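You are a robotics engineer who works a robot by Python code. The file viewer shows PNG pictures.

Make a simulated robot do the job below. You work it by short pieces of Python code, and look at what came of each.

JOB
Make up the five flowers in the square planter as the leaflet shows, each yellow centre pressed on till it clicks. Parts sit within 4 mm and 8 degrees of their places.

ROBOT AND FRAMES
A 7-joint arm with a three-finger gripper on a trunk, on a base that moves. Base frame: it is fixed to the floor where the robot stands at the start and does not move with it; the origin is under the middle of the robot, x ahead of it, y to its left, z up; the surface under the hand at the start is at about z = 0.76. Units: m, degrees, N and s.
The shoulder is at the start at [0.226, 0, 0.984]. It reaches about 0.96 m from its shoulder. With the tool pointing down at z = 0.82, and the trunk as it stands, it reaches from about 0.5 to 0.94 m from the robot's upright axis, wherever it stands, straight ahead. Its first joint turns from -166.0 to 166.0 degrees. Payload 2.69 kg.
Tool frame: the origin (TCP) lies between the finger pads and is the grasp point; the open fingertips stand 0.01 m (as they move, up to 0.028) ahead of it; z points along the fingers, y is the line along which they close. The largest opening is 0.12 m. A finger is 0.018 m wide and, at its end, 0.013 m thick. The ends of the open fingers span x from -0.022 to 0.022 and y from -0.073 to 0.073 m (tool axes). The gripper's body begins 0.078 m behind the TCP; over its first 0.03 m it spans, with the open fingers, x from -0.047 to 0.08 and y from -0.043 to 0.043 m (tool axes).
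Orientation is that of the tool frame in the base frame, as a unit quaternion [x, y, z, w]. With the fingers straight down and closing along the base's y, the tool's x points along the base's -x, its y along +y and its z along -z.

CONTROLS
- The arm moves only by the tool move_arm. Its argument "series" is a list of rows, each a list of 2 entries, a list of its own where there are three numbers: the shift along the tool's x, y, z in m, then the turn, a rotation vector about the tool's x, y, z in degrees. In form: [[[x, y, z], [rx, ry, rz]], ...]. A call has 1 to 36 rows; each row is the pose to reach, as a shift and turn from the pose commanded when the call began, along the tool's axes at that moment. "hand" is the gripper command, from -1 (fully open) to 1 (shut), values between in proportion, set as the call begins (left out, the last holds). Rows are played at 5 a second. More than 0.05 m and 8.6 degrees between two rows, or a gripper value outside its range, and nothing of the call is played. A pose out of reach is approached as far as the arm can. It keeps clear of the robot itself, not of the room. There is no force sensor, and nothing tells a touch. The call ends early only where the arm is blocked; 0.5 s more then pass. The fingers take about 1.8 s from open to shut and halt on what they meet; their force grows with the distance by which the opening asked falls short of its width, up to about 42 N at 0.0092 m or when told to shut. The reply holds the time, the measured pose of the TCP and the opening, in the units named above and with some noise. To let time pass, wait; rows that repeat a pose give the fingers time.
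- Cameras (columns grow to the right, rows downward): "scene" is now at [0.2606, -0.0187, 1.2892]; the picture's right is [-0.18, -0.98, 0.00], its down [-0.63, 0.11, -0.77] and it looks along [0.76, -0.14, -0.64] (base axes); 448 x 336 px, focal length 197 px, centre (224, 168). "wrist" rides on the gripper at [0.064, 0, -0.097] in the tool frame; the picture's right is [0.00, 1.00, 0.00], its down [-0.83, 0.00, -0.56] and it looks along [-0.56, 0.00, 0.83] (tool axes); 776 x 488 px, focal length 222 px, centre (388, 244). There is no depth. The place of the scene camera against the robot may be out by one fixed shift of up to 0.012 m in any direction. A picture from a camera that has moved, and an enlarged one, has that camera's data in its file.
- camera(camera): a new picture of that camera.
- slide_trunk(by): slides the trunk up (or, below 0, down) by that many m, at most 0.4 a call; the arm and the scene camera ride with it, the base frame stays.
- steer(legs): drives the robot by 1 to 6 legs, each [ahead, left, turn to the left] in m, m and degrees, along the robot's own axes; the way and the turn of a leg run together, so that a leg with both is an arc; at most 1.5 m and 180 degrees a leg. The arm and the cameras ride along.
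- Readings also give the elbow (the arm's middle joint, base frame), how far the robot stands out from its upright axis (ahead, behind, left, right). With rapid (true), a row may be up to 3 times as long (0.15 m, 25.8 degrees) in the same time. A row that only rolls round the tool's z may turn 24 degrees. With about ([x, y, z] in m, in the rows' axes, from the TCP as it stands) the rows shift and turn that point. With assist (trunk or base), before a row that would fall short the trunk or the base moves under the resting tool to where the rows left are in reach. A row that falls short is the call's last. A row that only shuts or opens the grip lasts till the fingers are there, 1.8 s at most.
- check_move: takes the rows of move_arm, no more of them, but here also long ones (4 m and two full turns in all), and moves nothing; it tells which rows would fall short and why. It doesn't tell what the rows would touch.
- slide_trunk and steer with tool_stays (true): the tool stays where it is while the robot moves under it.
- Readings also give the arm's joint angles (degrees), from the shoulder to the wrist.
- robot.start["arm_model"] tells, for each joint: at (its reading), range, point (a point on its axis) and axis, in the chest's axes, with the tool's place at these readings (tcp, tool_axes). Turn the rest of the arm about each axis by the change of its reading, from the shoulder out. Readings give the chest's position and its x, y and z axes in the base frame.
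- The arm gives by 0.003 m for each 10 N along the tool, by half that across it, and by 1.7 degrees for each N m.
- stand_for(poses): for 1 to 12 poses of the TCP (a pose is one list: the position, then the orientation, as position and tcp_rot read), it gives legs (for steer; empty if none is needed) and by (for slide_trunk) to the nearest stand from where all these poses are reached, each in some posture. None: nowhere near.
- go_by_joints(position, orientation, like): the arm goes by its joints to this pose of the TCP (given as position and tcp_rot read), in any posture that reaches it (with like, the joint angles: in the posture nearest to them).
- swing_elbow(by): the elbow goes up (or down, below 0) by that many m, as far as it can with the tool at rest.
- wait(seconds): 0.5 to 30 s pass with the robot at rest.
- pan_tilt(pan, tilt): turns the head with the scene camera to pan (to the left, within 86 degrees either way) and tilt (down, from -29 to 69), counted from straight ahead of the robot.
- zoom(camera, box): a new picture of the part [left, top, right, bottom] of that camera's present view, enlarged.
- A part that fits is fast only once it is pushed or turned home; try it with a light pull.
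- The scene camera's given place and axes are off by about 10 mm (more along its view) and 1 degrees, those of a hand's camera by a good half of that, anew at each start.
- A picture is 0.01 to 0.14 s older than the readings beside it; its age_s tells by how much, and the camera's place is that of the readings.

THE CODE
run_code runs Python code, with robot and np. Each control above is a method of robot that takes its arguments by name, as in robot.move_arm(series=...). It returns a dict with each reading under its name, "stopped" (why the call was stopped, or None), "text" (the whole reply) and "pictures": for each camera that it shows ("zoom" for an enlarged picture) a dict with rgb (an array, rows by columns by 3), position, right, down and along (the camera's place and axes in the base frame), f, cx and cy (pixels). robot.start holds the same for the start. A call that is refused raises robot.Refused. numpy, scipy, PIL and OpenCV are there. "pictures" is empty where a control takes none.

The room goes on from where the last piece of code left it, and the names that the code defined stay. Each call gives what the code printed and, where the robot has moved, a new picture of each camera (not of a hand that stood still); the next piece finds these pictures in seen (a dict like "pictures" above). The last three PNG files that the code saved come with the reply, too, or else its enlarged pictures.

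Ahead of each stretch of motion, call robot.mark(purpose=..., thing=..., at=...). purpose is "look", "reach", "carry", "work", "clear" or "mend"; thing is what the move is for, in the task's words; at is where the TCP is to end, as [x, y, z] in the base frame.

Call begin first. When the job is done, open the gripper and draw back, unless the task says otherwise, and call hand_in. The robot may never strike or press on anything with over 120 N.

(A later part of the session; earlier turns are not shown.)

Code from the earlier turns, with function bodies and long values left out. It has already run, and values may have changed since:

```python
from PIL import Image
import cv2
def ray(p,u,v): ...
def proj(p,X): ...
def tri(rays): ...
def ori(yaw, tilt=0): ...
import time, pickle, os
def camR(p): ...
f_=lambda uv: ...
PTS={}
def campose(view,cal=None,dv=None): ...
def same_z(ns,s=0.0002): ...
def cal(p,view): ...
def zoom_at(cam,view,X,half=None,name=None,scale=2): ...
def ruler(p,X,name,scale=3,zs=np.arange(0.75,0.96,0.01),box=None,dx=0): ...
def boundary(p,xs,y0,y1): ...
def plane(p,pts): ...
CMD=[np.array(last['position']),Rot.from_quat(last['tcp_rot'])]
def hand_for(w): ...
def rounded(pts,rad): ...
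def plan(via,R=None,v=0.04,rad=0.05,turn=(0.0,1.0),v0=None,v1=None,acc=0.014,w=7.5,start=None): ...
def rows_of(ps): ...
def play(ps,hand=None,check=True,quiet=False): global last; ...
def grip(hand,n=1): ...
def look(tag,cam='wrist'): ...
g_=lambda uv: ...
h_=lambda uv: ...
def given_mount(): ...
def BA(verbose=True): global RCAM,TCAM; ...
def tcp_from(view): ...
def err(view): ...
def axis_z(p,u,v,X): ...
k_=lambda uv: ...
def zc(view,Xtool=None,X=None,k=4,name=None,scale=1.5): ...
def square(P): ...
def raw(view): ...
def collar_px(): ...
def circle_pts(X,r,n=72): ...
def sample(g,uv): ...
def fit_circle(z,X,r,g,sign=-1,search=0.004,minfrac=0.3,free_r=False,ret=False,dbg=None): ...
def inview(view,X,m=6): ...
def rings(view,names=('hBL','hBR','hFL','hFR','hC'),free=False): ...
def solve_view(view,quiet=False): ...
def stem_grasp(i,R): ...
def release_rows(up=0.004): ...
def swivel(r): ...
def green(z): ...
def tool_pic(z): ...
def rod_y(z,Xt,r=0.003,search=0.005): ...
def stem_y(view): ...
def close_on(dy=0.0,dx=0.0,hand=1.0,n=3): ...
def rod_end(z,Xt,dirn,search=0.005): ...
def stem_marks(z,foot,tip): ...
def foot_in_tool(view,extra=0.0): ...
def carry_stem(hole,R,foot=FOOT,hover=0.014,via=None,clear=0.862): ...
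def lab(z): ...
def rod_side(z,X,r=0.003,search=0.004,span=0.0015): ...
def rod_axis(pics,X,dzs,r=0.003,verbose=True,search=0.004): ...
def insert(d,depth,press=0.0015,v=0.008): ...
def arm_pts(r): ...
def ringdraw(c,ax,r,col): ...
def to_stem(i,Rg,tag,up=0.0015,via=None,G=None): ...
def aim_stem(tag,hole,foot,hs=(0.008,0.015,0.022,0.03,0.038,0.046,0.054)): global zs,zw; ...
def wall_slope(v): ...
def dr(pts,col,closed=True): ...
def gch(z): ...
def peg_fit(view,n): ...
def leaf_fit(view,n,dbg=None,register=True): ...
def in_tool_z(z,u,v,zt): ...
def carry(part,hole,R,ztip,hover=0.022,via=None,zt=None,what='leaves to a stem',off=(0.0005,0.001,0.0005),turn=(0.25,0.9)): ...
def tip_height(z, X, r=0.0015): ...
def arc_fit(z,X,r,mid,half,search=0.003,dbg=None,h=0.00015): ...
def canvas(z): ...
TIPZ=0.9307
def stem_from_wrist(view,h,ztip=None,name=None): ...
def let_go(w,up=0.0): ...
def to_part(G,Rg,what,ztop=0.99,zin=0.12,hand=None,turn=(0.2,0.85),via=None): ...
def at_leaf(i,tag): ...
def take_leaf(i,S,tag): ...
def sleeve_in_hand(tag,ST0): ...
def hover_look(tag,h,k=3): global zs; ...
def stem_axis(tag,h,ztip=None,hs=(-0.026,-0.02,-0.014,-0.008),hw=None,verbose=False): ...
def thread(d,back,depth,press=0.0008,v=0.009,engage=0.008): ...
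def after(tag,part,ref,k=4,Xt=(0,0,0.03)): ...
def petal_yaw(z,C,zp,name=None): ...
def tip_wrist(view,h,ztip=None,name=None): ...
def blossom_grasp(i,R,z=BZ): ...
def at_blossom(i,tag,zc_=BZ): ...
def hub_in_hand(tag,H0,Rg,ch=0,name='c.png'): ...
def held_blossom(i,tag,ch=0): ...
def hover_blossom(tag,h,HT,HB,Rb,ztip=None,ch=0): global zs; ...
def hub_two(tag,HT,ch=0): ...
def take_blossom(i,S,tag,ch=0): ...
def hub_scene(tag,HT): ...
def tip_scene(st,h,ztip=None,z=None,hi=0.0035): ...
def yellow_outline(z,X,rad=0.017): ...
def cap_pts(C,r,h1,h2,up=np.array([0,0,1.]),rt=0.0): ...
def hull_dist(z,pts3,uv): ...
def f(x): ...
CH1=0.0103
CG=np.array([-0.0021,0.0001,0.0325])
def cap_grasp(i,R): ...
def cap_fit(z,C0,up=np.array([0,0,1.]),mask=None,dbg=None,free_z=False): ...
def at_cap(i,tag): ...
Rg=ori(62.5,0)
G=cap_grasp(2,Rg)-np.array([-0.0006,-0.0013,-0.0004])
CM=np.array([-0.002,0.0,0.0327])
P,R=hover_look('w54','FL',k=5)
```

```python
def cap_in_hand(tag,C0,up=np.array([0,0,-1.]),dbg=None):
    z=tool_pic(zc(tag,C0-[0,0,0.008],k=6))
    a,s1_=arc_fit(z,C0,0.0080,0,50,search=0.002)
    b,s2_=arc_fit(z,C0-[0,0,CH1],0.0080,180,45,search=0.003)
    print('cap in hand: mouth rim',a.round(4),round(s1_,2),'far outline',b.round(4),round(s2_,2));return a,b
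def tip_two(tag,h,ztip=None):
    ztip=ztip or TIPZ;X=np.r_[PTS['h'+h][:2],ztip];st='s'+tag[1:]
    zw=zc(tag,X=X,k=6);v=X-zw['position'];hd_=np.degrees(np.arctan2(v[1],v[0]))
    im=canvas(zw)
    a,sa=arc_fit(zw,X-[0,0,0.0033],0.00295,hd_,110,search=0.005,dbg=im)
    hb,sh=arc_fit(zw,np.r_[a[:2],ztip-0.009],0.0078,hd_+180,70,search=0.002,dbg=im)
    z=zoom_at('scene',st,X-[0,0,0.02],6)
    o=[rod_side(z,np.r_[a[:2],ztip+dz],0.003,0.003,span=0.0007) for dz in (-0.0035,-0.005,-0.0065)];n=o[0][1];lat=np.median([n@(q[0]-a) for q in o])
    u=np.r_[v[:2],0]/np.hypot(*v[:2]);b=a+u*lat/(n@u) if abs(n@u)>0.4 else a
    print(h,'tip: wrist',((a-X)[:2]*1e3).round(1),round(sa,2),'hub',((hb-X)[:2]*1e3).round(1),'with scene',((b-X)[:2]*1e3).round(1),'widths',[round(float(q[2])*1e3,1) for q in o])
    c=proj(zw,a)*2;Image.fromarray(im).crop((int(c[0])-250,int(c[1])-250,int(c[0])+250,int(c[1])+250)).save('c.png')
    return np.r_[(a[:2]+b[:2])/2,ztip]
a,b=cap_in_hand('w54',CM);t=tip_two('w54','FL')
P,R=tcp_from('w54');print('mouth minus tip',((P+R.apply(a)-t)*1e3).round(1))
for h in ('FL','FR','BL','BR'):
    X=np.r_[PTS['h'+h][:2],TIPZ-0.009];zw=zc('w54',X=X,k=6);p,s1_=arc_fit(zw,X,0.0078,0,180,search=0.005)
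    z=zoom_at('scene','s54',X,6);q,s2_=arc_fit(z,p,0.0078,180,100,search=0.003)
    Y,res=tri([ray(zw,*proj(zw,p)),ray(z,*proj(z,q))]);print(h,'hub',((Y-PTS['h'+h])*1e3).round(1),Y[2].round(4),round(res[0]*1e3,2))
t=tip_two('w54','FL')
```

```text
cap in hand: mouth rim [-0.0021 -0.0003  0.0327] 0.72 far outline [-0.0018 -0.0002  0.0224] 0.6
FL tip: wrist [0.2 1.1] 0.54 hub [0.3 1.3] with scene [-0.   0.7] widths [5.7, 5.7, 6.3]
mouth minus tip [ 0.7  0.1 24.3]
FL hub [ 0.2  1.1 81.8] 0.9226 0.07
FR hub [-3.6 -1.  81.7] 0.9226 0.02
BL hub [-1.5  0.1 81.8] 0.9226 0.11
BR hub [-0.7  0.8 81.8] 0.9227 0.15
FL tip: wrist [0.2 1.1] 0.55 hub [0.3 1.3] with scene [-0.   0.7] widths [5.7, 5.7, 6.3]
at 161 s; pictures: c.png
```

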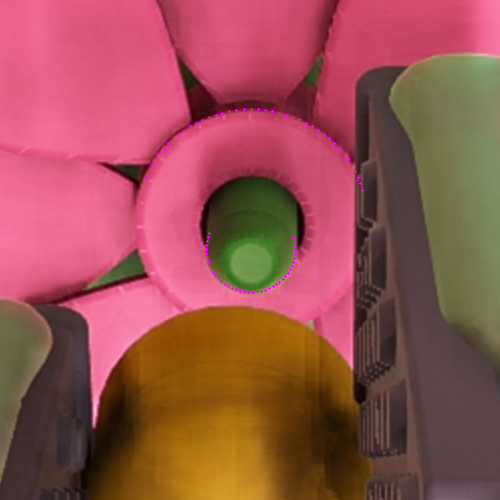

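```python
HUBZ=0.9226;CM=a.copy()
d=P+R.apply(CM)-t
robot.mark(purpose='work',thing='press the yellow centre onto the front-left stem',at=list(map(float,CMD[0]-d-[0,0,0.0081])))
r=thread(d,t-PTS['hFL'],0.0081,press=0.0015,v=0.006,engage=0.003)
def cap_state(tag,h,C0,ztip=None):
    hz=(ztip or TIPZ)-0.0081
    look(tag);rings(tag);solve_view(tag,quiet=True);P,R=err(tag)
    z=tool_pic(zc(tag,C0-[0,0,0.008],k=6));b,s2_=arc_fit(z,C0-[0,0,CH1],0.0080,180,45,search=0.004)
    print('far outline x',b[0].round(4),'mouth minus seat',((P+R.apply(C0)-np.r_[PTS['h'+h][:2],hz])*1e3).round(1))
    st='s'+tag[1:];look(st,'scene');zs=zoom_at('scene',st,np.r_[PTS['h'+h][:2],hz],6);zw=zc(tag,C0-[0,0,0.008],k=6)
    Image.fromarray(np.hstack([zw['rgb'][:,138:638],cv2.resize(zs['rgb'][46:290,100:350],(500,488),interpolation=cv2.INTER_CUBIC)]).astype(np.uint8)).save('a.png')
    return P+R.apply(C0)-np.r_[PTS['h'+h][:2],hz]
e=cap_state('w55','FL',CM)
```

```text
7 rows t 162.5 stopped None pos [0.9285 0.0627 0.9561] lag mm [-0.5  0.1  2.1] deg [ 0.16 -0.04  0.02] open 0.0158 elbow [0.6486, 0.2745, 1.1124] q [-36.6, 102.8, 81.0, 77.2, 79.4, 101.5, 74.8] chest z 1.0279
w55 tcp [0.9281 0.0615 0.9553] minus cmd mm [-0.9 -1.1  1.3] deg [ 0.04 -0.05  0.04]
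far outline x -0.0018 mouth minus seat [-0.7  0.6 -0. ]
at 163 s; pictures: scene, wrist, a.png
```

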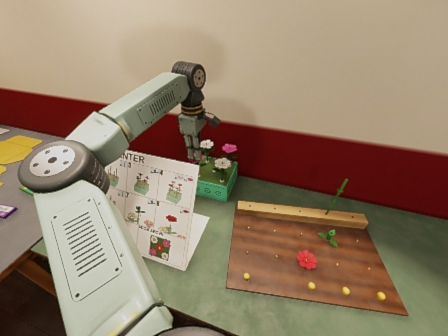

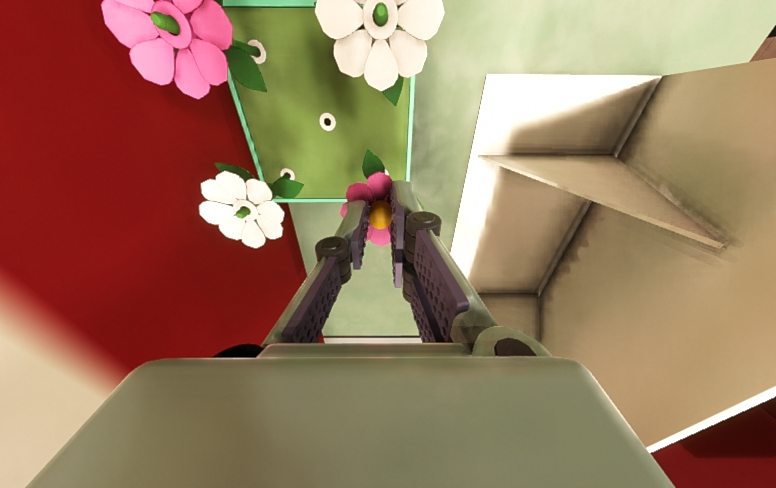

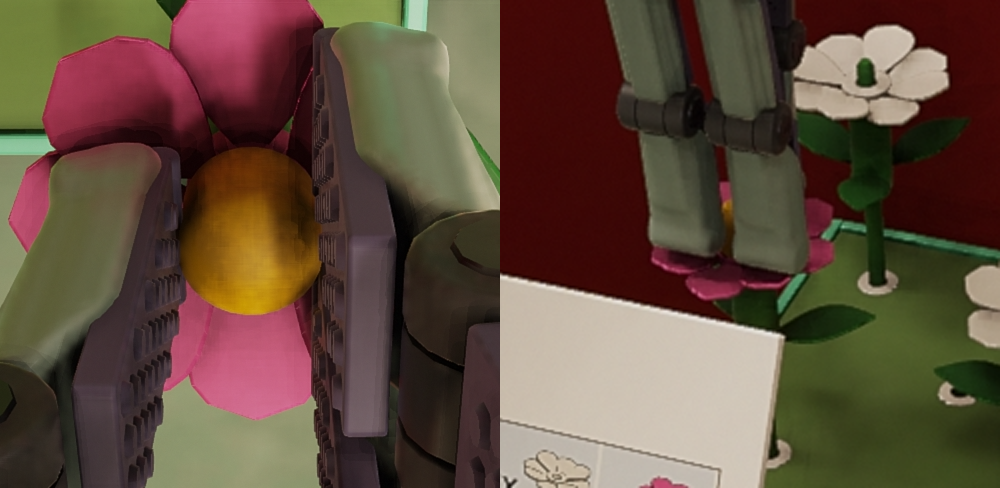

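```python
P=CMD[0]
r=play([(P+[0.0003,-0.0002,-z_],CMD[1]) for z_ in (0.002,0.004,0.005)])
e=cap_state('w56','FL',CM)
```

```text
3 rows t 163.4 stopped None pos [0.9289 0.0605 0.9541] lag mm [-0.4 -1.9  5.1] deg [ 0.22 -0.14  0.02] open 0.0158 elbow [0.6489, 0.2718, 1.1158] q [-36.5, 102.7, 81.1, 77.1, 79.5, 101.3, 74.8] chest z 1.0279
w56 tcp [0.9287 0.0605 0.9551] minus cmd mm [-0.6 -1.9  6.1] deg [ 0.19 -0.13 -0.  ]
far outline x -0.0018 mouth minus seat [-0.  -0.3 -0.2]
at 163 s; pictures: scene, wrist, a.png
```

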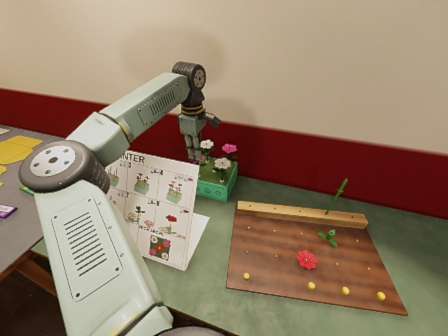

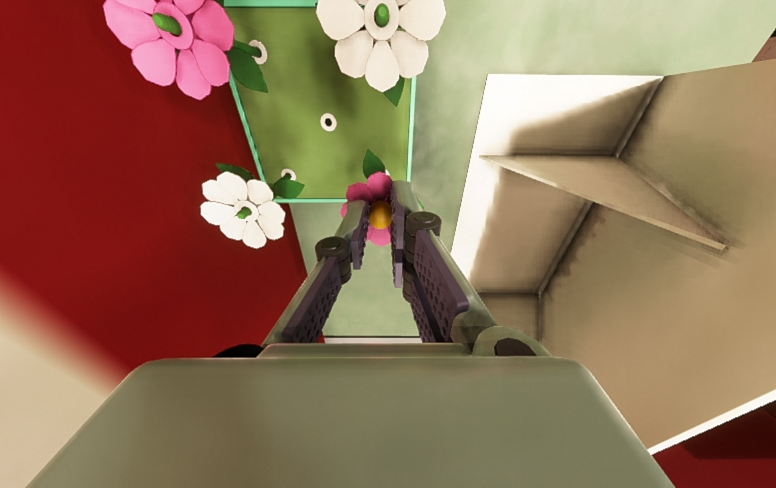

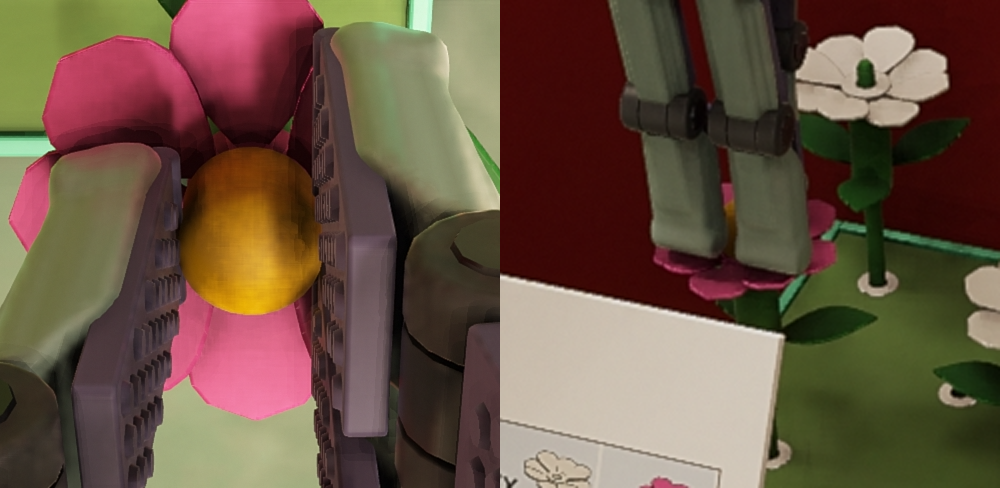

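```python
robot.mark(purpose='work',thing='light pull on the front-left centre',at=list(map(float,CMD[0]+[0,0,0.011])))
P=CMD[0]
r=play([(P+[0,0,z_],CMD[1]) for z_ in (0.005,0.009,0.011)])
e=cap_state('w57','FL',CM)
```

```text
3 rows t 164.5 stopped None pos [0.9297 0.0612 0.9592] lag mm [ 0.4 -1.2 -0.8] deg [ 0.1   0.06 -0.24] open 0.0158 elbow [0.6451, 0.2736, 1.1146] q [-36.3, 103.1, 80.9, 76.7, 79.1, 101.8, 74.9] chest z 1.0283
w57 tcp [0.9289 0.0606 0.9591] minus cmd mm [-0.3 -1.8 -0.9] deg [ 0.16  0.16 -0.08]
far outline x -0.0018 mouth minus seat [ 0.  -0.3  3.8]
at 164 s; pictures: scene, wrist, a.png
```

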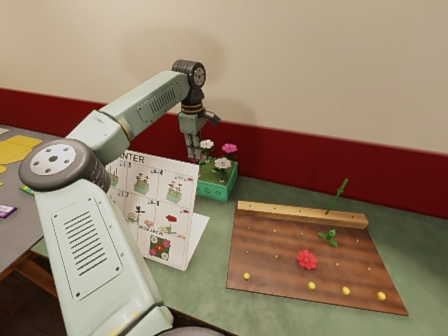

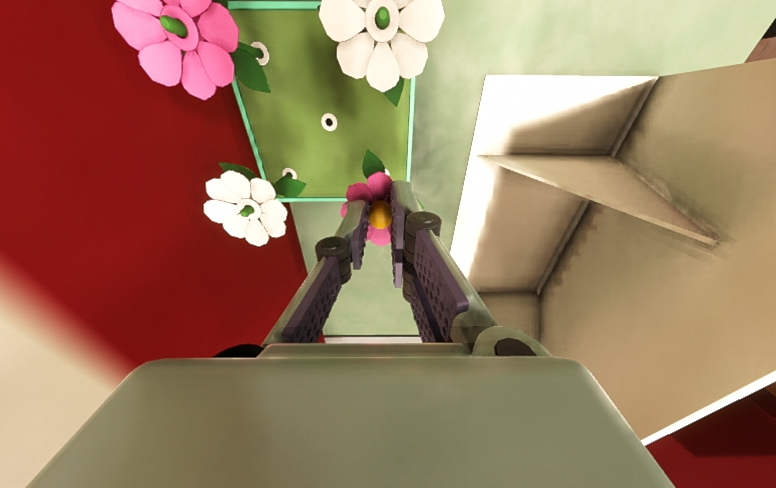

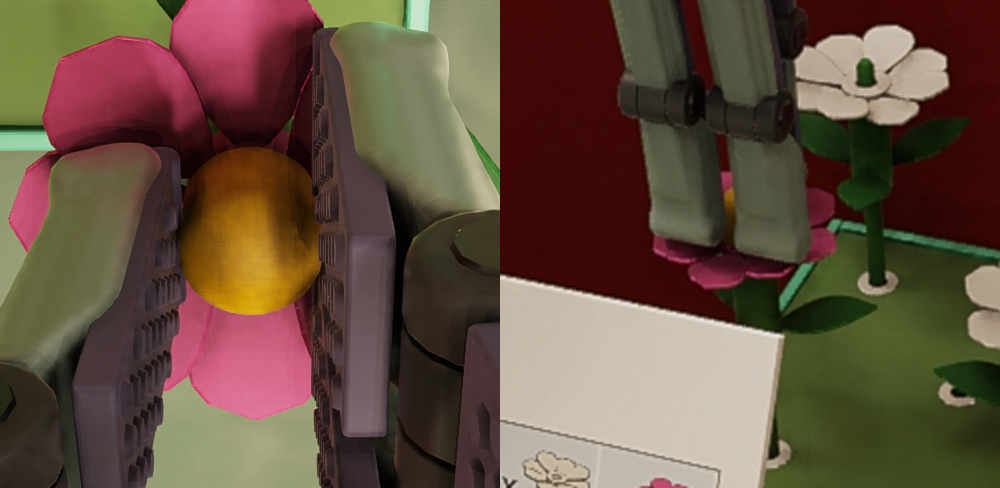

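```python
def set_back(dz,dxy=(0,0)):
    P=CMD[0];robot.mark(purpose='work',thing='seat the flower again',at=list(map(float,P-[0,0,dz])))
    return play([(P+[dxy[0]*f_,dxy[1]*f_,-dz*f_],CMD[1]) for f_ in (0.6,1.0)])
set_back(0.005)
let_go(0.032)
Rg=ori(62.5,0);G=cap_grasp(3,Rg)-np.array([-0.0008,-0.0013,-0.0002])
r=to_part(G,Rg,'yellow centre for the back left',ztop=0.995,via=[[0.80,-0.04,0.995]],zin=0.15)
S=at_cap(3,'w58')
look('s58','scene');zs=zoom_at('scene','s58',PTS['hFL']+[0,0,0.08],6,'b.png',2)
```

```text
2 rows t 165.2 stopped None pos [0.93   0.0626 0.9551] lag mm [0.7 0.2 0.1] deg [ 0.    0.   -0.08] open 0.0158 elbow [0.6479, 0.2721, 1.1148] q [-36.5, 102.8, 81.0, 77.0, 79.3, 101.5, 74.9] chest z 1.0285
20 rows t 170.5 stopped None pos [ 0.5214 -0.1974  0.8006] lag mm [-1.8 -1.9 -0.7] deg [ 0.    0.   -0.08] open 0.032 elbow [0.6995, 0.1127, 1.0935] q [-8.7, 101.3, 92.7, 134.9, 83.7, 80.2, -8.0] chest z 1.0253
swivel 11.4
peg3 [ 0.6 -0.7  0. ] 1.67 0.93
peg4 [ 0.6 -1.1  0. ] 1.73 0.67
peg2 [ 0.2 -0.9  0. ] 1.82 0.67
w58 registered on ['peg3', 'peg4', 'peg2'] [-0.2  0.9 -0.4] [ 0.03  0.   -0.01] max res 0.7
w58 tcp [ 0.5214 -0.1971  0.8003] minus cmd mm [-1.7 -1.6 -1. ] deg [ 0.02 -0.04  0.06]
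cap off its mapped place [-0.4 -0.6] 0.88 mouth in tool [-0.002  -0.0005  0.0317]
at 170 s; pictures: scene, wrist, a.png, b.png
```

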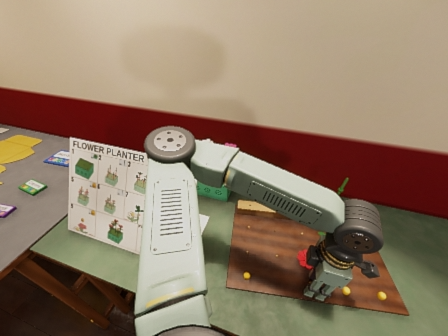

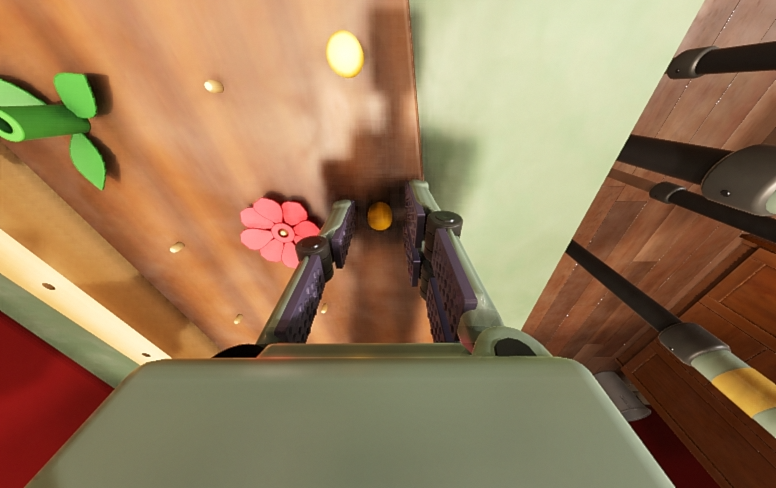

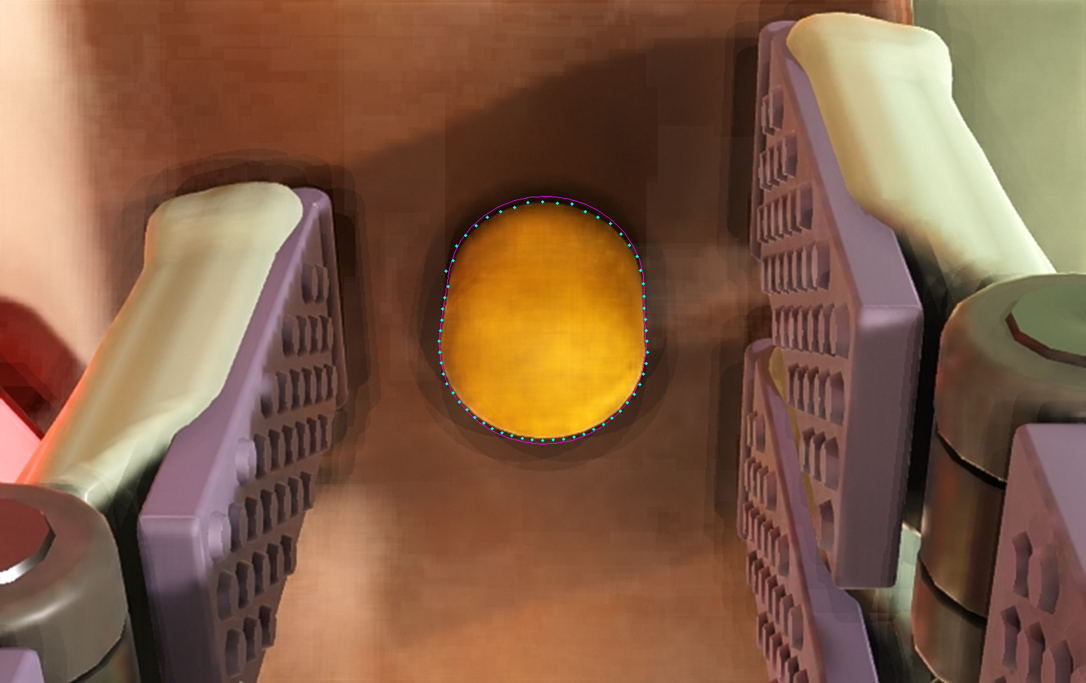

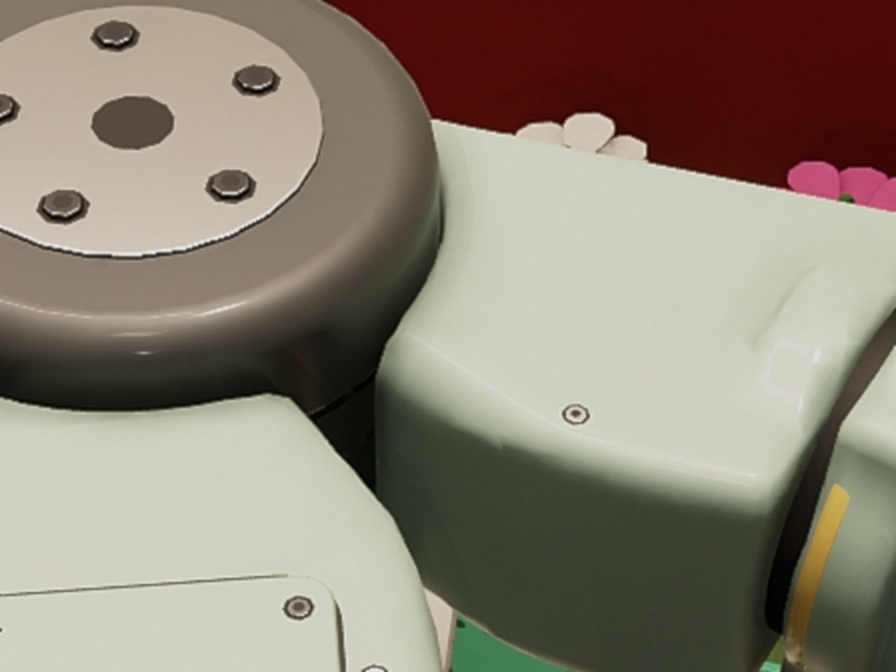

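```python
def take_cap(S):
    dz=np.clip(S[2]-0.0329,-0.002,0.002);d=np.array([S[0]-0.0004-CG[0],S[1]-CG[1],dz])
    if np.abs(d).max()>0.0006:
        P=CMD[0]+CMD[1].apply(d);r=play([(P,CMD[1])]*3,hand=1.0,check=False)
    else: r=grip(1.0);dz=0
    assert 0.0145<r['opening']<0.0172,r['opening']
    return np.array([-0.0021,-0.0003,S[2]-dz])
CM=take_cap(S)
r=carry(CM,'hBL',ori(62.5,0),TIPZ,hover=0.024,off=np.array([0.0007-0.0015,0.0018,0.0007]),via=[[0.58,-0.17,0.985],[0.80,-0.065,0.992]],zt=0.990,what='yellow centre to the back-left flower')
P,R=hover_look('w59','BL',k=5);a,b=cap_in_hand('w59',CM);t=tip_two('w59','BL');print('mouth minus tip',((P+R.apply(a)-t)*1e3).round(1))
z=zc('w59',X=np.r_[PTS['hFL'][:2],HUBZ+0.005],k=6,name='c.png',scale=1.3)
```

```text
3 rows t 171.1 stopped None pos [ 0.5232 -0.1967  0.8026] lag mm [-0.6 -1.2  0.1] deg [ 0.    0.   -0.08] open 0.0156 elbow [0.6993, 0.117, 1.0956] q [-8.8, 101.4, 92.5, 134.8, 83.5, 80.3, -7.7] chest z 1.0253
22 rows t 176.0 stopped None pos [1.0121 0.0182 0.9857] lag mm [ 0.9 -1.1 -2.6] deg [ 0.    0.   -0.08] open 0.0156 elbow [0.6898, 0.1478, 1.1307] q [-14.9, 105.9, 86.1, 41.2, 82.3, 104.4, 89.6] chest z 1.0282
swivel 3.6
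w59 registered on ['hFL', 'hFR', 'hC'] [-1.2  0.3 -0. ] [ 0.01  0.03 -0.  ] max res 0.5
w59 tcp [1.0115 0.0169 0.9865] minus cmd mm [ 0.3 -2.4 -1.8] deg [0.08 0.09 0.  ]
s59 registered on ['hBL', 'hBR', 'hFL', 'hFR', 'hC'] [ 0.1  0.  -0. ] [ 0. -0.  0.] max res 0.8
cap in hand: mouth rim [-0.0021 -0.0003  0.0329] 0.82 far outline [-0.0016 -0.0003  0.0226] 0.63
BL tip: wrist [-1.   0.1] 0.52 hub [-1.2  0. ] with scene [-1.1 -0.1] widths [5.5, 5.6, 5.6]
mouth minus tip [ 0.5 -0.6 22.9]
at 176 s; pictures: scene, wrist, b.png, a.png, c.png
```

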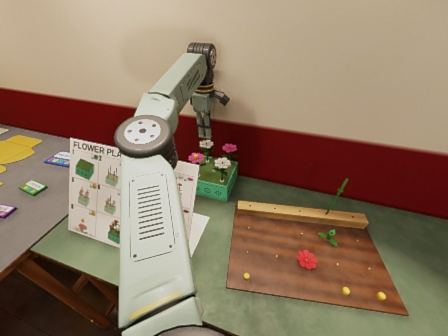

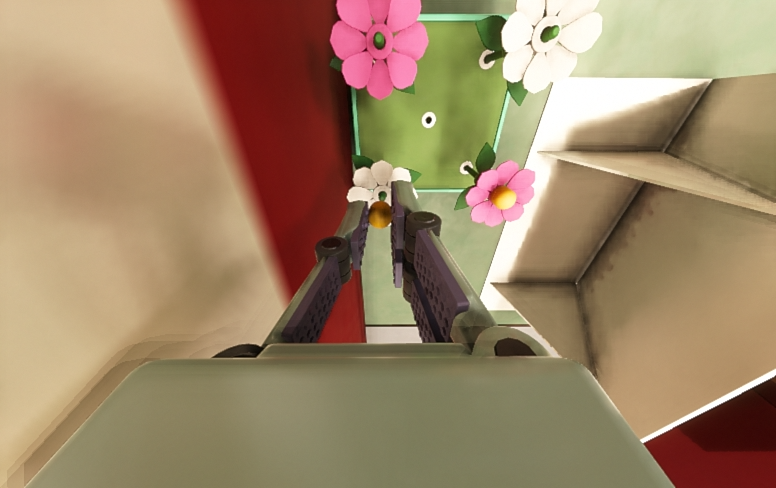

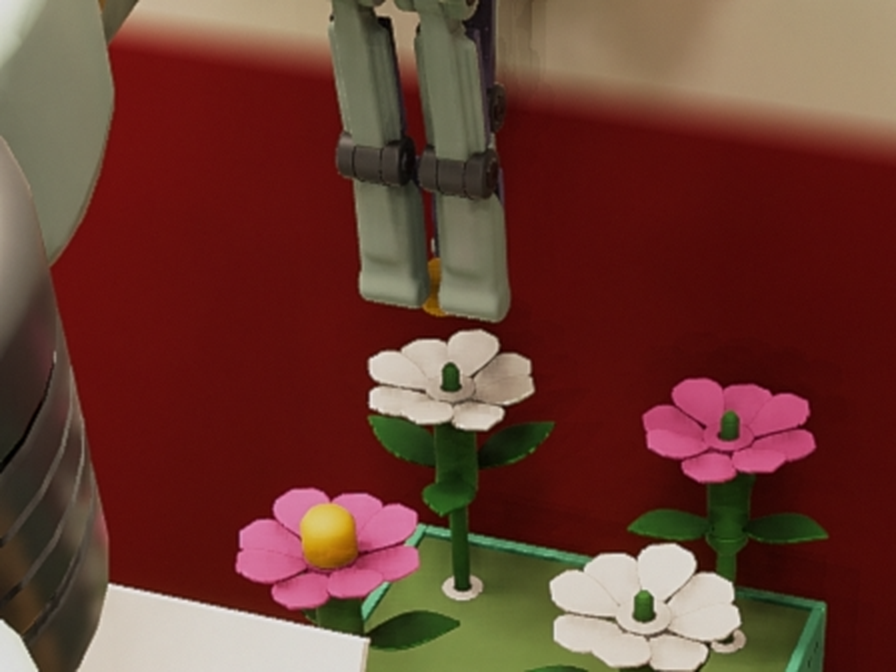

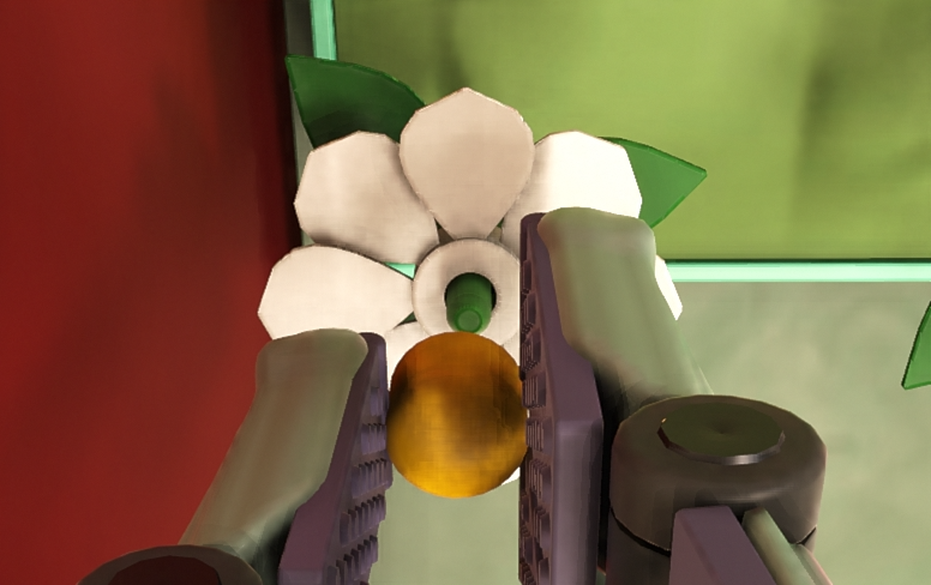

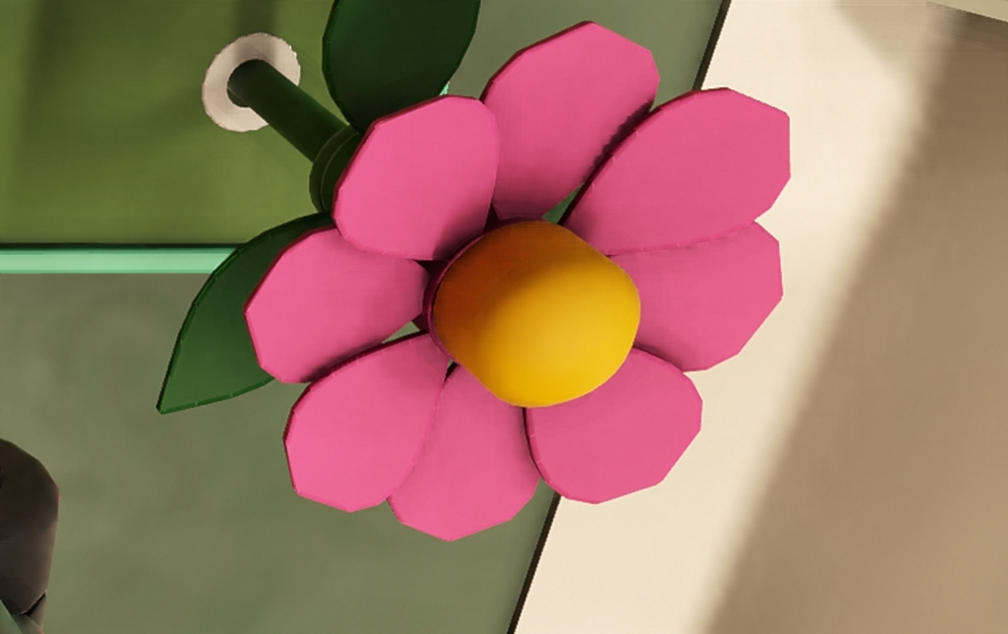

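```python
def press_cap(tag,h,a,t,ztip=None,over=0.0065):
    P,R=tcp_from(tag);d=P+R.apply(a)-t
    robot.mark(purpose='work',thing='press the yellow centre on till it clicks',at=list(map(float,CMD[0]-d-[0,0,0.0081])))
    P=CMD[0];c=-np.r_[d[:2],0];e=c-np.r_[(t-PTS['h'+h])[:2],0]
    ps=plan([P+c+[0,0,-0.006],P+c+[0,0,-d[2]-0.003],P+e+[0,0,-d[2]-0.0081]],v=0.007,v0=0.005,v1=0.003,rad=0.003,acc=0.002)
    E=ps[-1][0];ps+=[(E-[0,0,over*f_],CMD[1]) for f_ in (0.45,0.85,1.0)]
    play(ps);e=cap_state(tag+'p',h,a,ztip);os.replace('a.png','b.png');return e
def pull_cap(tag,h,a,e,ztip=None):
    P,R=tcp_from(tag+'p');lag=P[2]-CMD[0][2]
    robot.mark(purpose='work',thing='light pull on the yellow centre',at=list(map(float,P+[0,0,0.004])))
    P=CMD[0];up=lag+0.005
    play([(P+[0,0,up*f_],CMD[1]) for f_ in (0.45,0.82,1.0)]);return cap_state(tag+'q',h,a,ztip)
e=press_cap('w59','BL',a,t)
if abs(e[2])<0.0015: e2=pull_cap('w59','BL',a,e)
```

```text
9 rows t 177.8 stopped None pos [1.0098 0.0179 0.9561] lag mm [-1.9 -1.9  5.3] deg [ 0.12 -0.2   0.02] open 0.0156 elbow [0.6889, 0.1649, 1.1122] q [-17.7, 103.4, 86.4, 47.0, 82.7, 101.5, 87.0] chest z 1.027
w59p tcp [1.0099 0.0175 0.9563] minus cmd mm [-1.8 -2.4  5.5] deg [ 0.16 -0.18 -0.13]
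far outline x -0.0017 mouth minus seat [-2.   0.1  0.8]
3 rows t 178.7 stopped None pos [1.0108 0.0197 0.9606] lag mm [-0.9 -0.1 -0.7] deg [0.1  0.06 0.02] open 0.0156 elbow [0.6912, 0.1622, 1.119] q [-17.1, 103.8, 86.4, 45.6, 82.5, 102.2, 87.7] chest z 1.0276
w59q tcp [1.011  0.019  0.9599] minus cmd mm [-0.7 -0.9 -1.4] deg [-0.02  0.04  0.  ]
far outline x -0.0017 mouth minus seat [-1.   1.4  4.4]
at 179 s; pictures: scene, wrist, b.png, a.png
```

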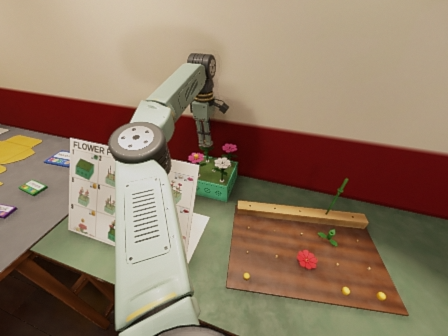

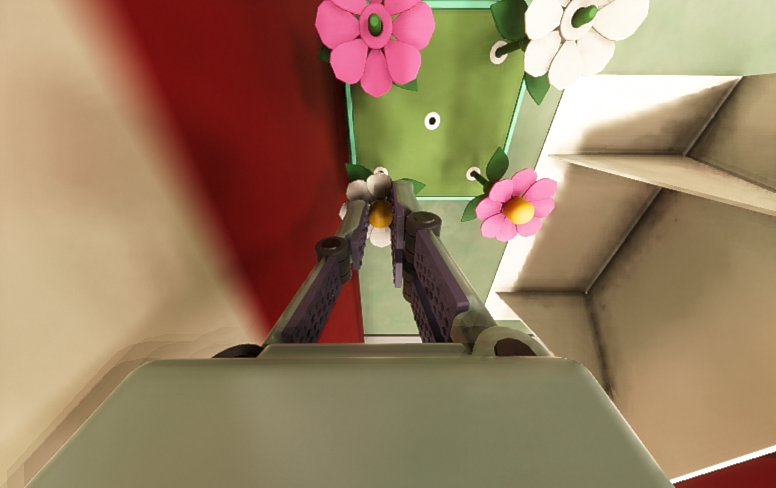

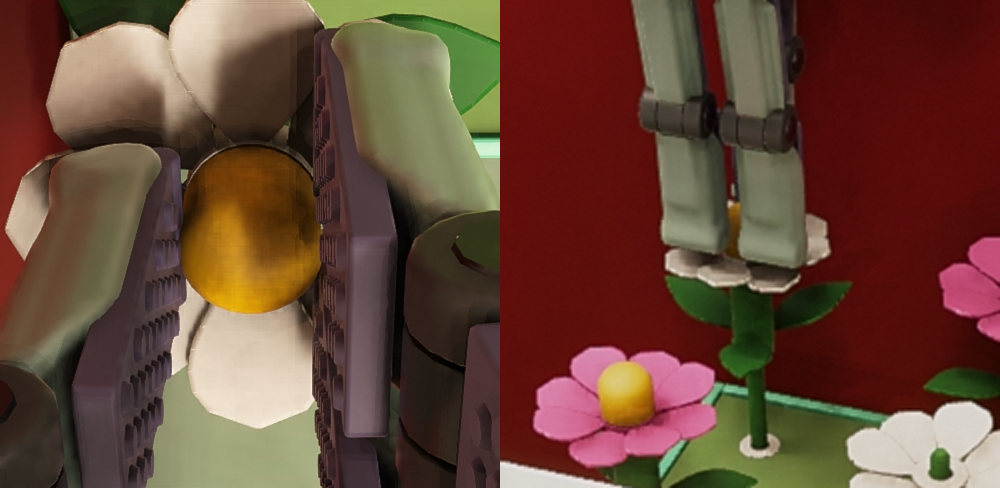

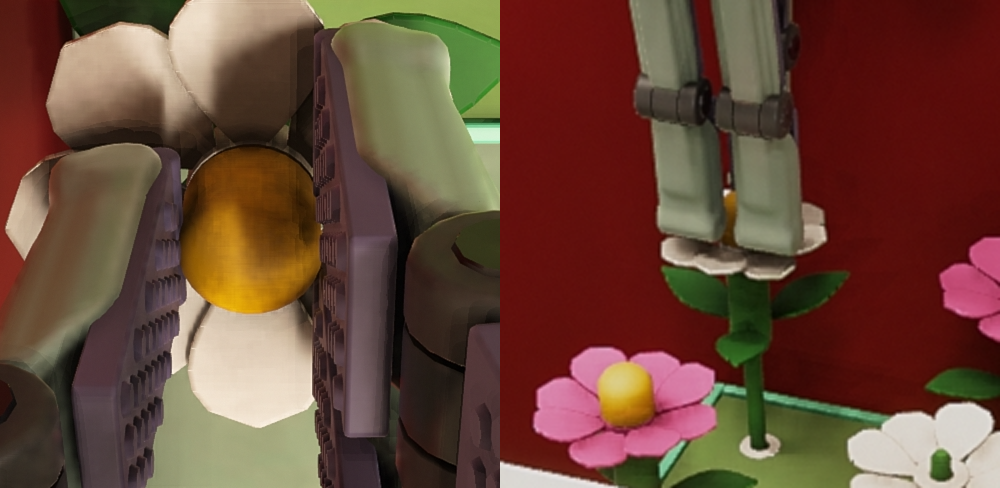

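```python
ref=zc('w59q',a-[0,0,0.008],k=6)['rgb'].astype(float)
P=CMD[0];robot.mark(purpose='work',thing='seat the flower again and press the centre',at=list(map(float,P-[0,0,0.004])))
r=play([(P+[0.0008*min(1,z_/0.005),-0.0007*min(1,z_/0.005),-z_],CMD[1]) for z_ in (0.005,0.010,0.014,0.0155)])
e=cap_state('w60','BL',a)
now=zc('w60',a-[0,0,0.008],k=6)['rgb'].astype(float)
for nm,box in (('near petal',(300,20,430,130)),('far petal',(335,340,440,440)),('cap',(340,130,440,180))):
    g0=cv2.cvtColor(ref.astype(np.uint8),cv2.COLOR_RGB2GRAY);g1=cv2.cvtColor(now.astype(np.uint8),cv2.COLOR_RGB2GRAY)
    tpl=g0[box[1]:box[3],box[0]:box[2]];res=cv2.matchTemplate(g1[max(0,box[1]-15):box[3]+15,box[0]-15:box[2]+15],tpl,cv2.TM_CCOEFF_NORMED)
    y,x=np.unravel_index(res.argmax(),res.shape);print(nm,x-15,y-15,res.max().round(3))
```

```text
4 rows t 179.7 stopped None pos [1.0101 0.0172 0.9563] lag mm [-2.4 -1.9 10.5] deg [ 0.3  -0.49 -0.08] open 0.0156 elbow [0.6919, 0.1648, 1.1124] q [-17.3, 103.4, 86.5, 46.5, 82.8, 101.5, 87.2] chest z 1.0275
w60 tcp [1.0098 0.017  0.956 ] minus cmd mm [-2.7 -2.1 10.2] deg [ 0.08 -0.45 -0.04]
far outline x -0.0017 mouth minus seat [-1.9 -0.5  0.5]
near petal 0 -1 0.997
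far petal 0 1 0.994
cap 0 0 0.978
at 180 s; pictures: scene, wrist, a.png
```

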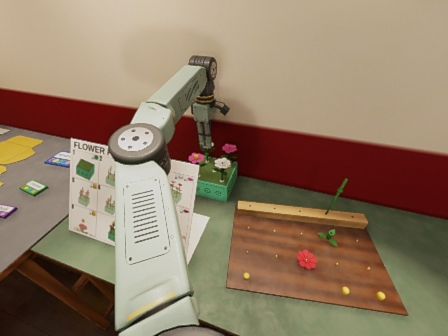

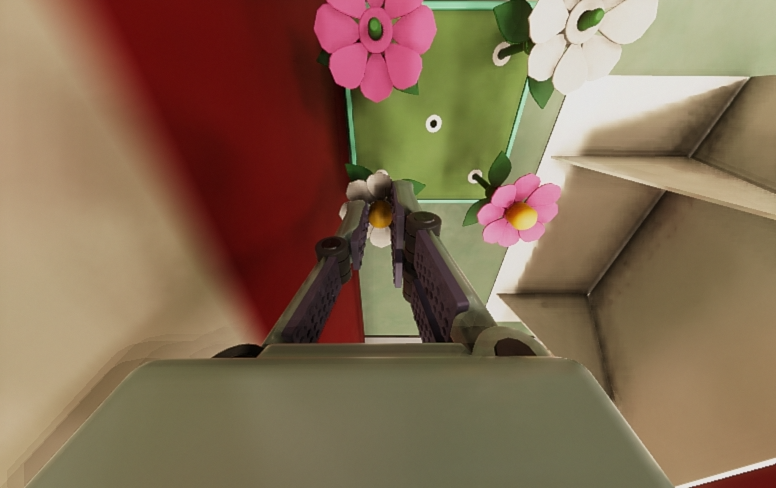

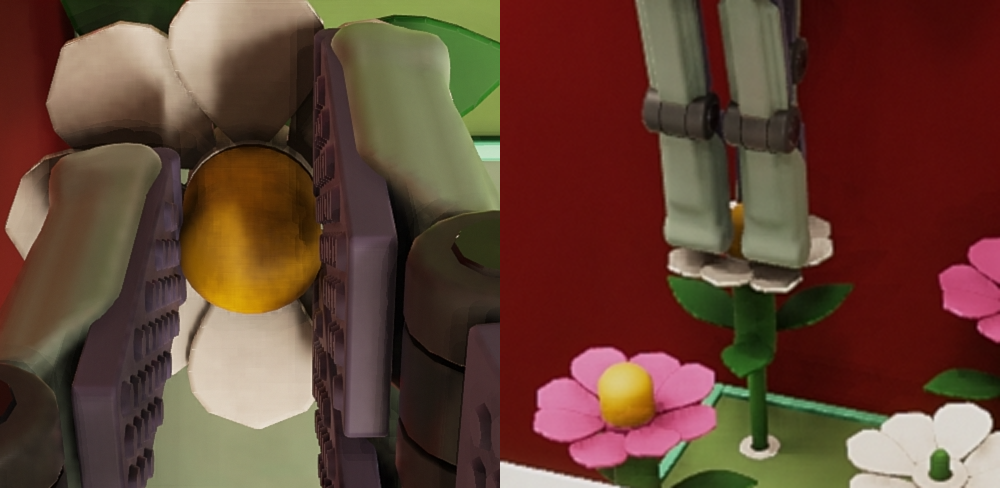

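```python
P=CMD[0];play([(P+[0,-0.0003,z_],CMD[1]) for z_ in (0.006,0.0102)])
let_go(0.032)
Rg=ori(62.5,0);G=cap_grasp(4,Rg)-np.array([-0.001,-0.0014,-0.0008])
r=to_part(G,Rg,'yellow centre for the back right',ztop=0.995,via=[[0.84,-0.085,0.995]],zin=0.16)
S=at_cap(4,'w61')
```

```text
2 rows t 180.3 stopped None pos [1.0121 0.0177 0.9575] lag mm [-0.4 -1.1  1.5] deg [ 0.2   0.12 -0.08] open 0.0156 elbow [0.6916, 0.1573, 1.1121] q [-16.6, 103.5, 86.6, 45.0, 82.7, 102.0, 87.9] chest z 1.0263
23 rows t 186.3 stopped None pos [ 0.4978 -0.2762  0.8009] lag mm [ 0.3 -0.9 -1. ] deg [ 0.29  0.18 -0.08] open 0.0321 elbow [0.6942, 0.022, 1.0954] q [6.0, 101.4, 94.6, 123.8, 82.8, 80.1, -11.2] chest z 1.0264
swivel 12.2
peg4 [2.4 0.1 0. ] 1.7 0.92
peg5 [ 2.2 -0.1  0. ] 1.75 0.64
peg3 [2.6 0.8 0. ] 1.86 0.62
w61 registered on ['peg4', 'peg5', 'peg3'] [-1.8 -0.  -0.5] [-0.01  0.03  0.01] max res 0.8
w61 tcp [ 0.4967 -0.276   0.8011] minus cmd mm [-0.8 -0.7 -0.8] deg [ 0.29  0.07 -0.01]
cap off its mapped place [-0.2 -0.5] 0.8 mouth in tool [-0.0007 -0.0002  0.0325]
at 186 s; pictures: scene, wrist, a.png
```

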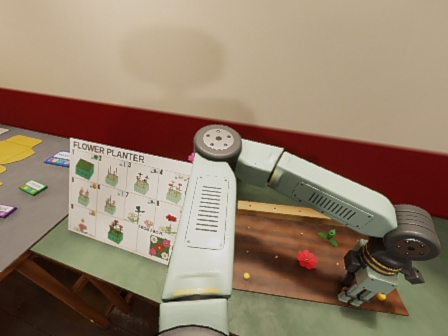

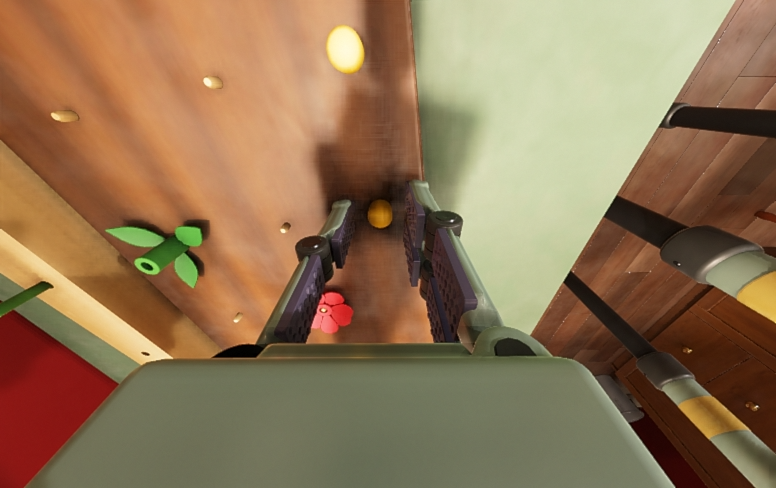

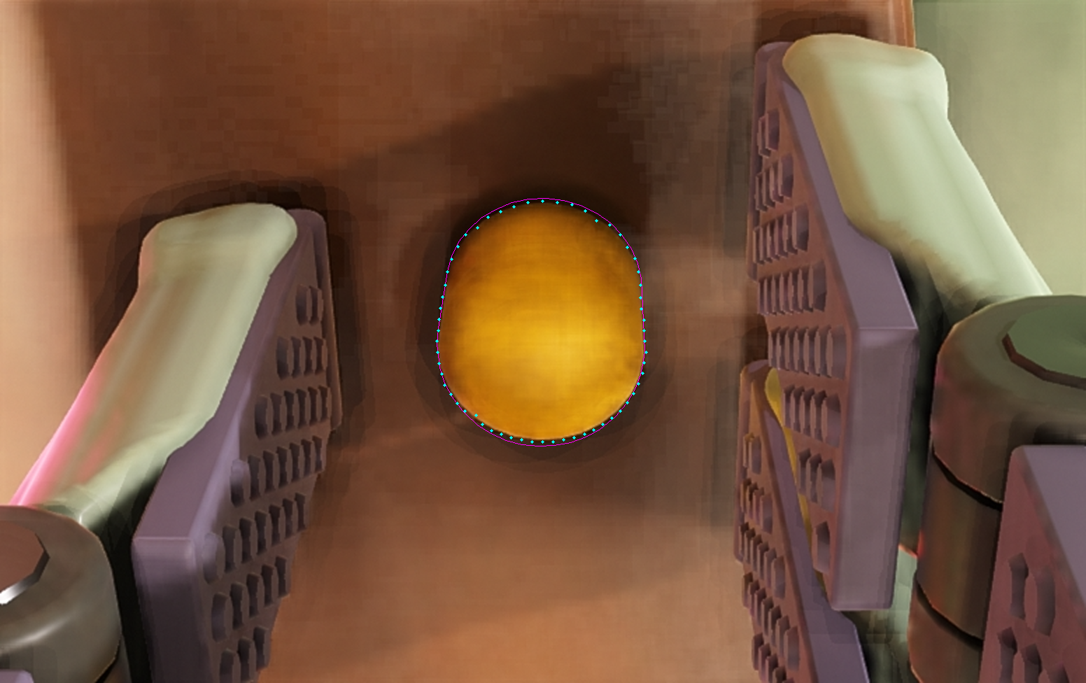

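```python
CM=take_cap(S)
r=carry(CM,'hBR',ori(62.5,0),TIPZ,hover=0.025,off=np.array([0.0005-0.0005,0.002+0.0006,0.0012]),via=[[0.555,-0.25,0.988]],zt=0.991,what='yellow centre to the back-right flower')
P,R=hover_look('w62','BR',k=5);a,b=cap_in_hand('w62',CM);t=tip_two('w62','BR');print('mouth minus tip',((P+R.apply(a)-t)*1e3).round(1))
```

```text
3 rows t 186.9 stopped None pos [ 0.4981 -0.2776  0.802 ] lag mm [ 0.8 -1.3 -0.3] deg [ 0.29  0.18 -0.08] open 0.0155 elbow [0.692, 0.0215, 1.0955] q [6.1, 101.4, 94.5, 123.6, 82.6, 80.1, -11.2] chest z 1.0264
22 rows t 191.7 stopped None pos [ 0.9692 -0.0647  0.9889] lag mm [ 0.7 -1.5 -0.9] deg [ 0.14  0.22 -0.08] open 0.0155 elbow [0.6899, 0.1433, 1.1282] q [-13.9, 105.4, 82.8, 54.1, 81.4, 104.8, 75.2] chest z 1.029
swivel 0.8
w62 registered on ['hBL', 'hFL', 'hC'] [-0.4 -0.4 -0. ] [-0.01  0.02 -0.  ] max res 0.5
w62 tcp [ 0.9682 -0.0642  0.9883] minus cmd mm [-0.3 -1.  -1.5] deg [0.03 0.18 0.03]
s62 registered on ['hBL', 'hBR', 'hFL', 'hFR', 'hC'] [ 0.1  0.  -0.1] [ 0. -0. -0.] max res 0.6
cap in hand: mouth rim [-0.002  -0.0003  0.0329] 0.74 far outline [-0.0016 -0.0003  0.0226] 0.65
BR tip: wrist [-0.3  0.8] 0.57 hub [-0.5  1.1] with scene [-0.7  0.3] widths [5.4, 5.5, 5.8]
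mouth minus tip [-0.   1.  24.7]
at 192 s; pictures: scene, wrist, b.png, a.png, c.png
```

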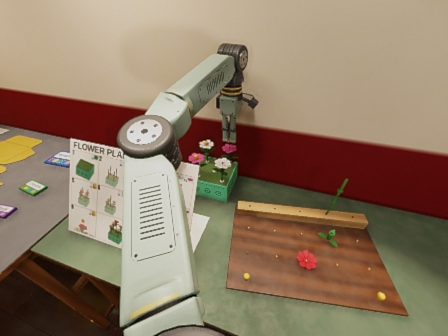

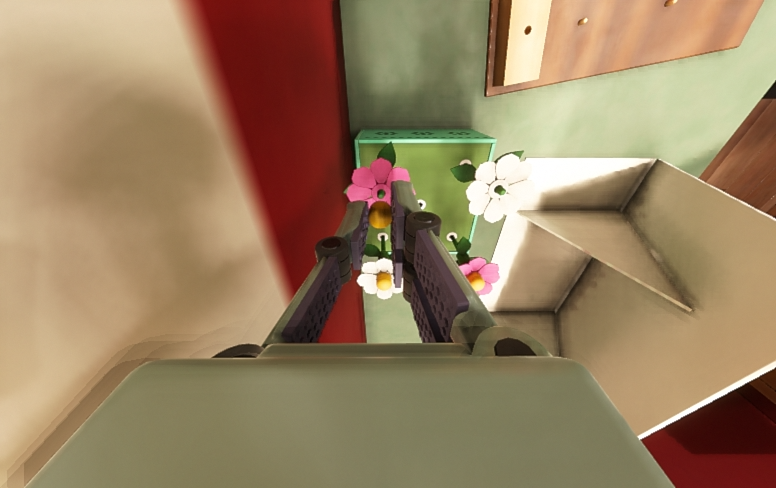

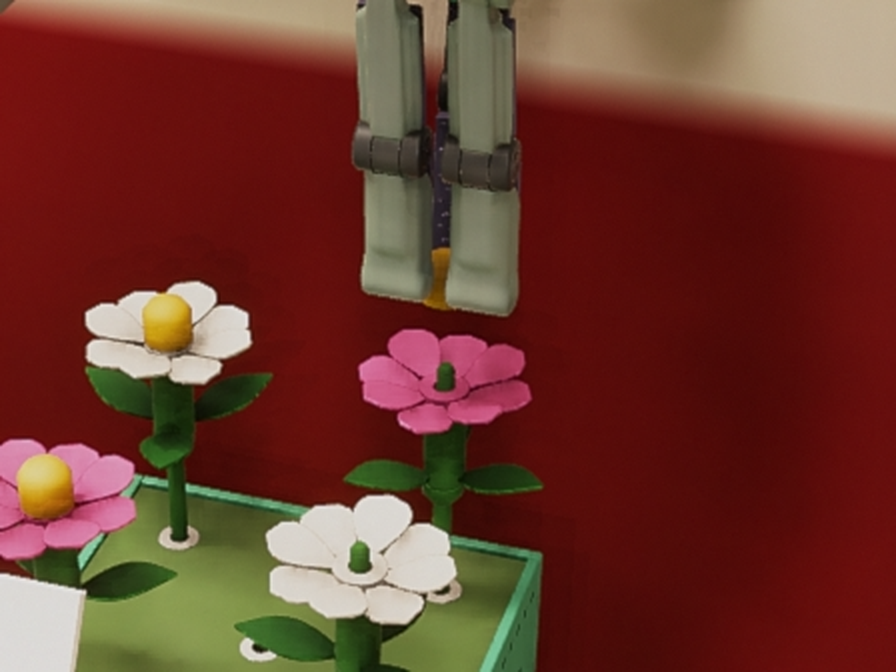

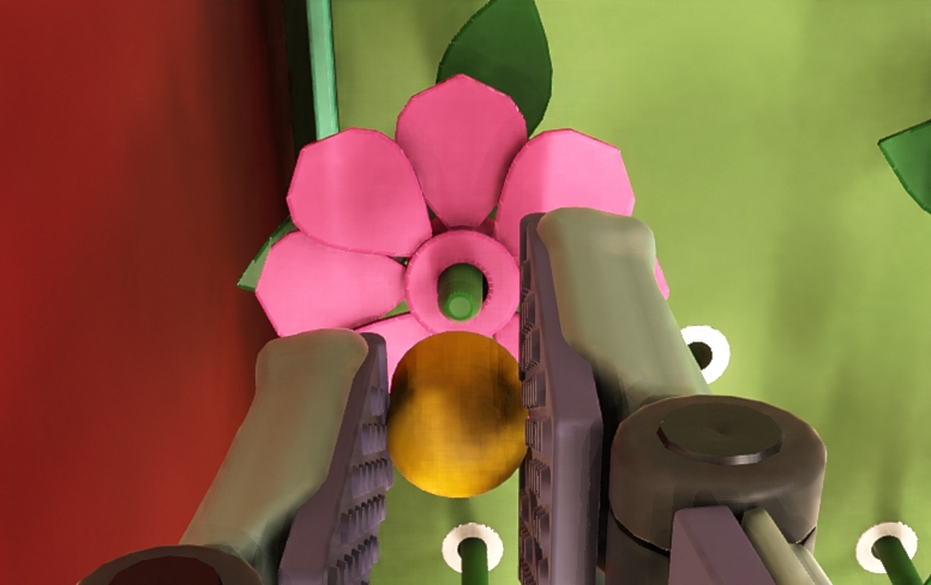

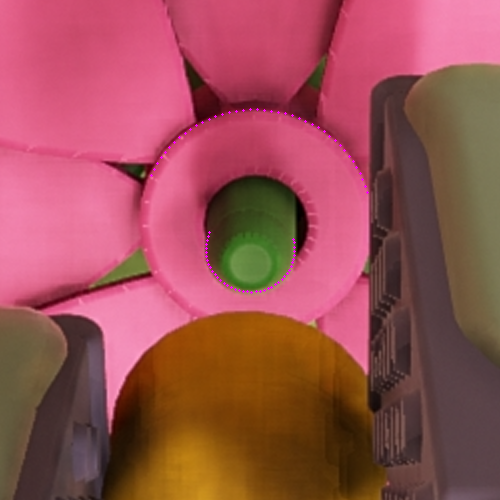

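```python
e=press_cap('w62','BR',a,t)
print(e)
if abs(e[2])<0.0015:
    e2=pull_cap('w62','BR',a,e)
    print(e2)
```

```text
9 rows t 193.8 stopped None pos [ 0.97   -0.0659  0.956 ] lag mm [ 0.9 -1.2  5.5] deg [ 0.02 -0.26 -0.08] open 0.0155 elbow [0.6945, 0.1534, 1.1126] q [-15.3, 102.8, 83.9, 57.8, 82.4, 101.9, 73.4] chest z 1.0294
w62p tcp [ 0.9682 -0.0667  0.9558] minus cmd mm [-0.9 -2.1  5.3] deg [ 0.23 -0.15 -0.03]
far outline x -0.0016 mouth minus seat [-0.4 -0.9  0.3]
[-0.00035695 -0.00092535  0.00027665]
3 rows t 194.8 stopped None pos [ 0.9701 -0.0646  0.9605] lag mm [ 1.   0.1 -0.3] deg [ 0.1   0.06 -0.14] open 0.0155 elbow [0.6934, 0.1522, 1.1144] q [-15.1, 103.2, 83.7, 57.3, 82.1, 102.4, 73.7] chest z 1.0275
w62q tcp [ 0.9682 -0.0661  0.9602] minus cmd mm [-0.8 -1.4 -0.5] deg [ 0.09  0.06 -0.04]
far outline x -0.0016 mouth minus seat [-0.4 -0.3  4.7]
[-0.00043846 -0.00034771  0.00472075]
at 195 s; pictures: scene, wrist, b.png, a.png
```

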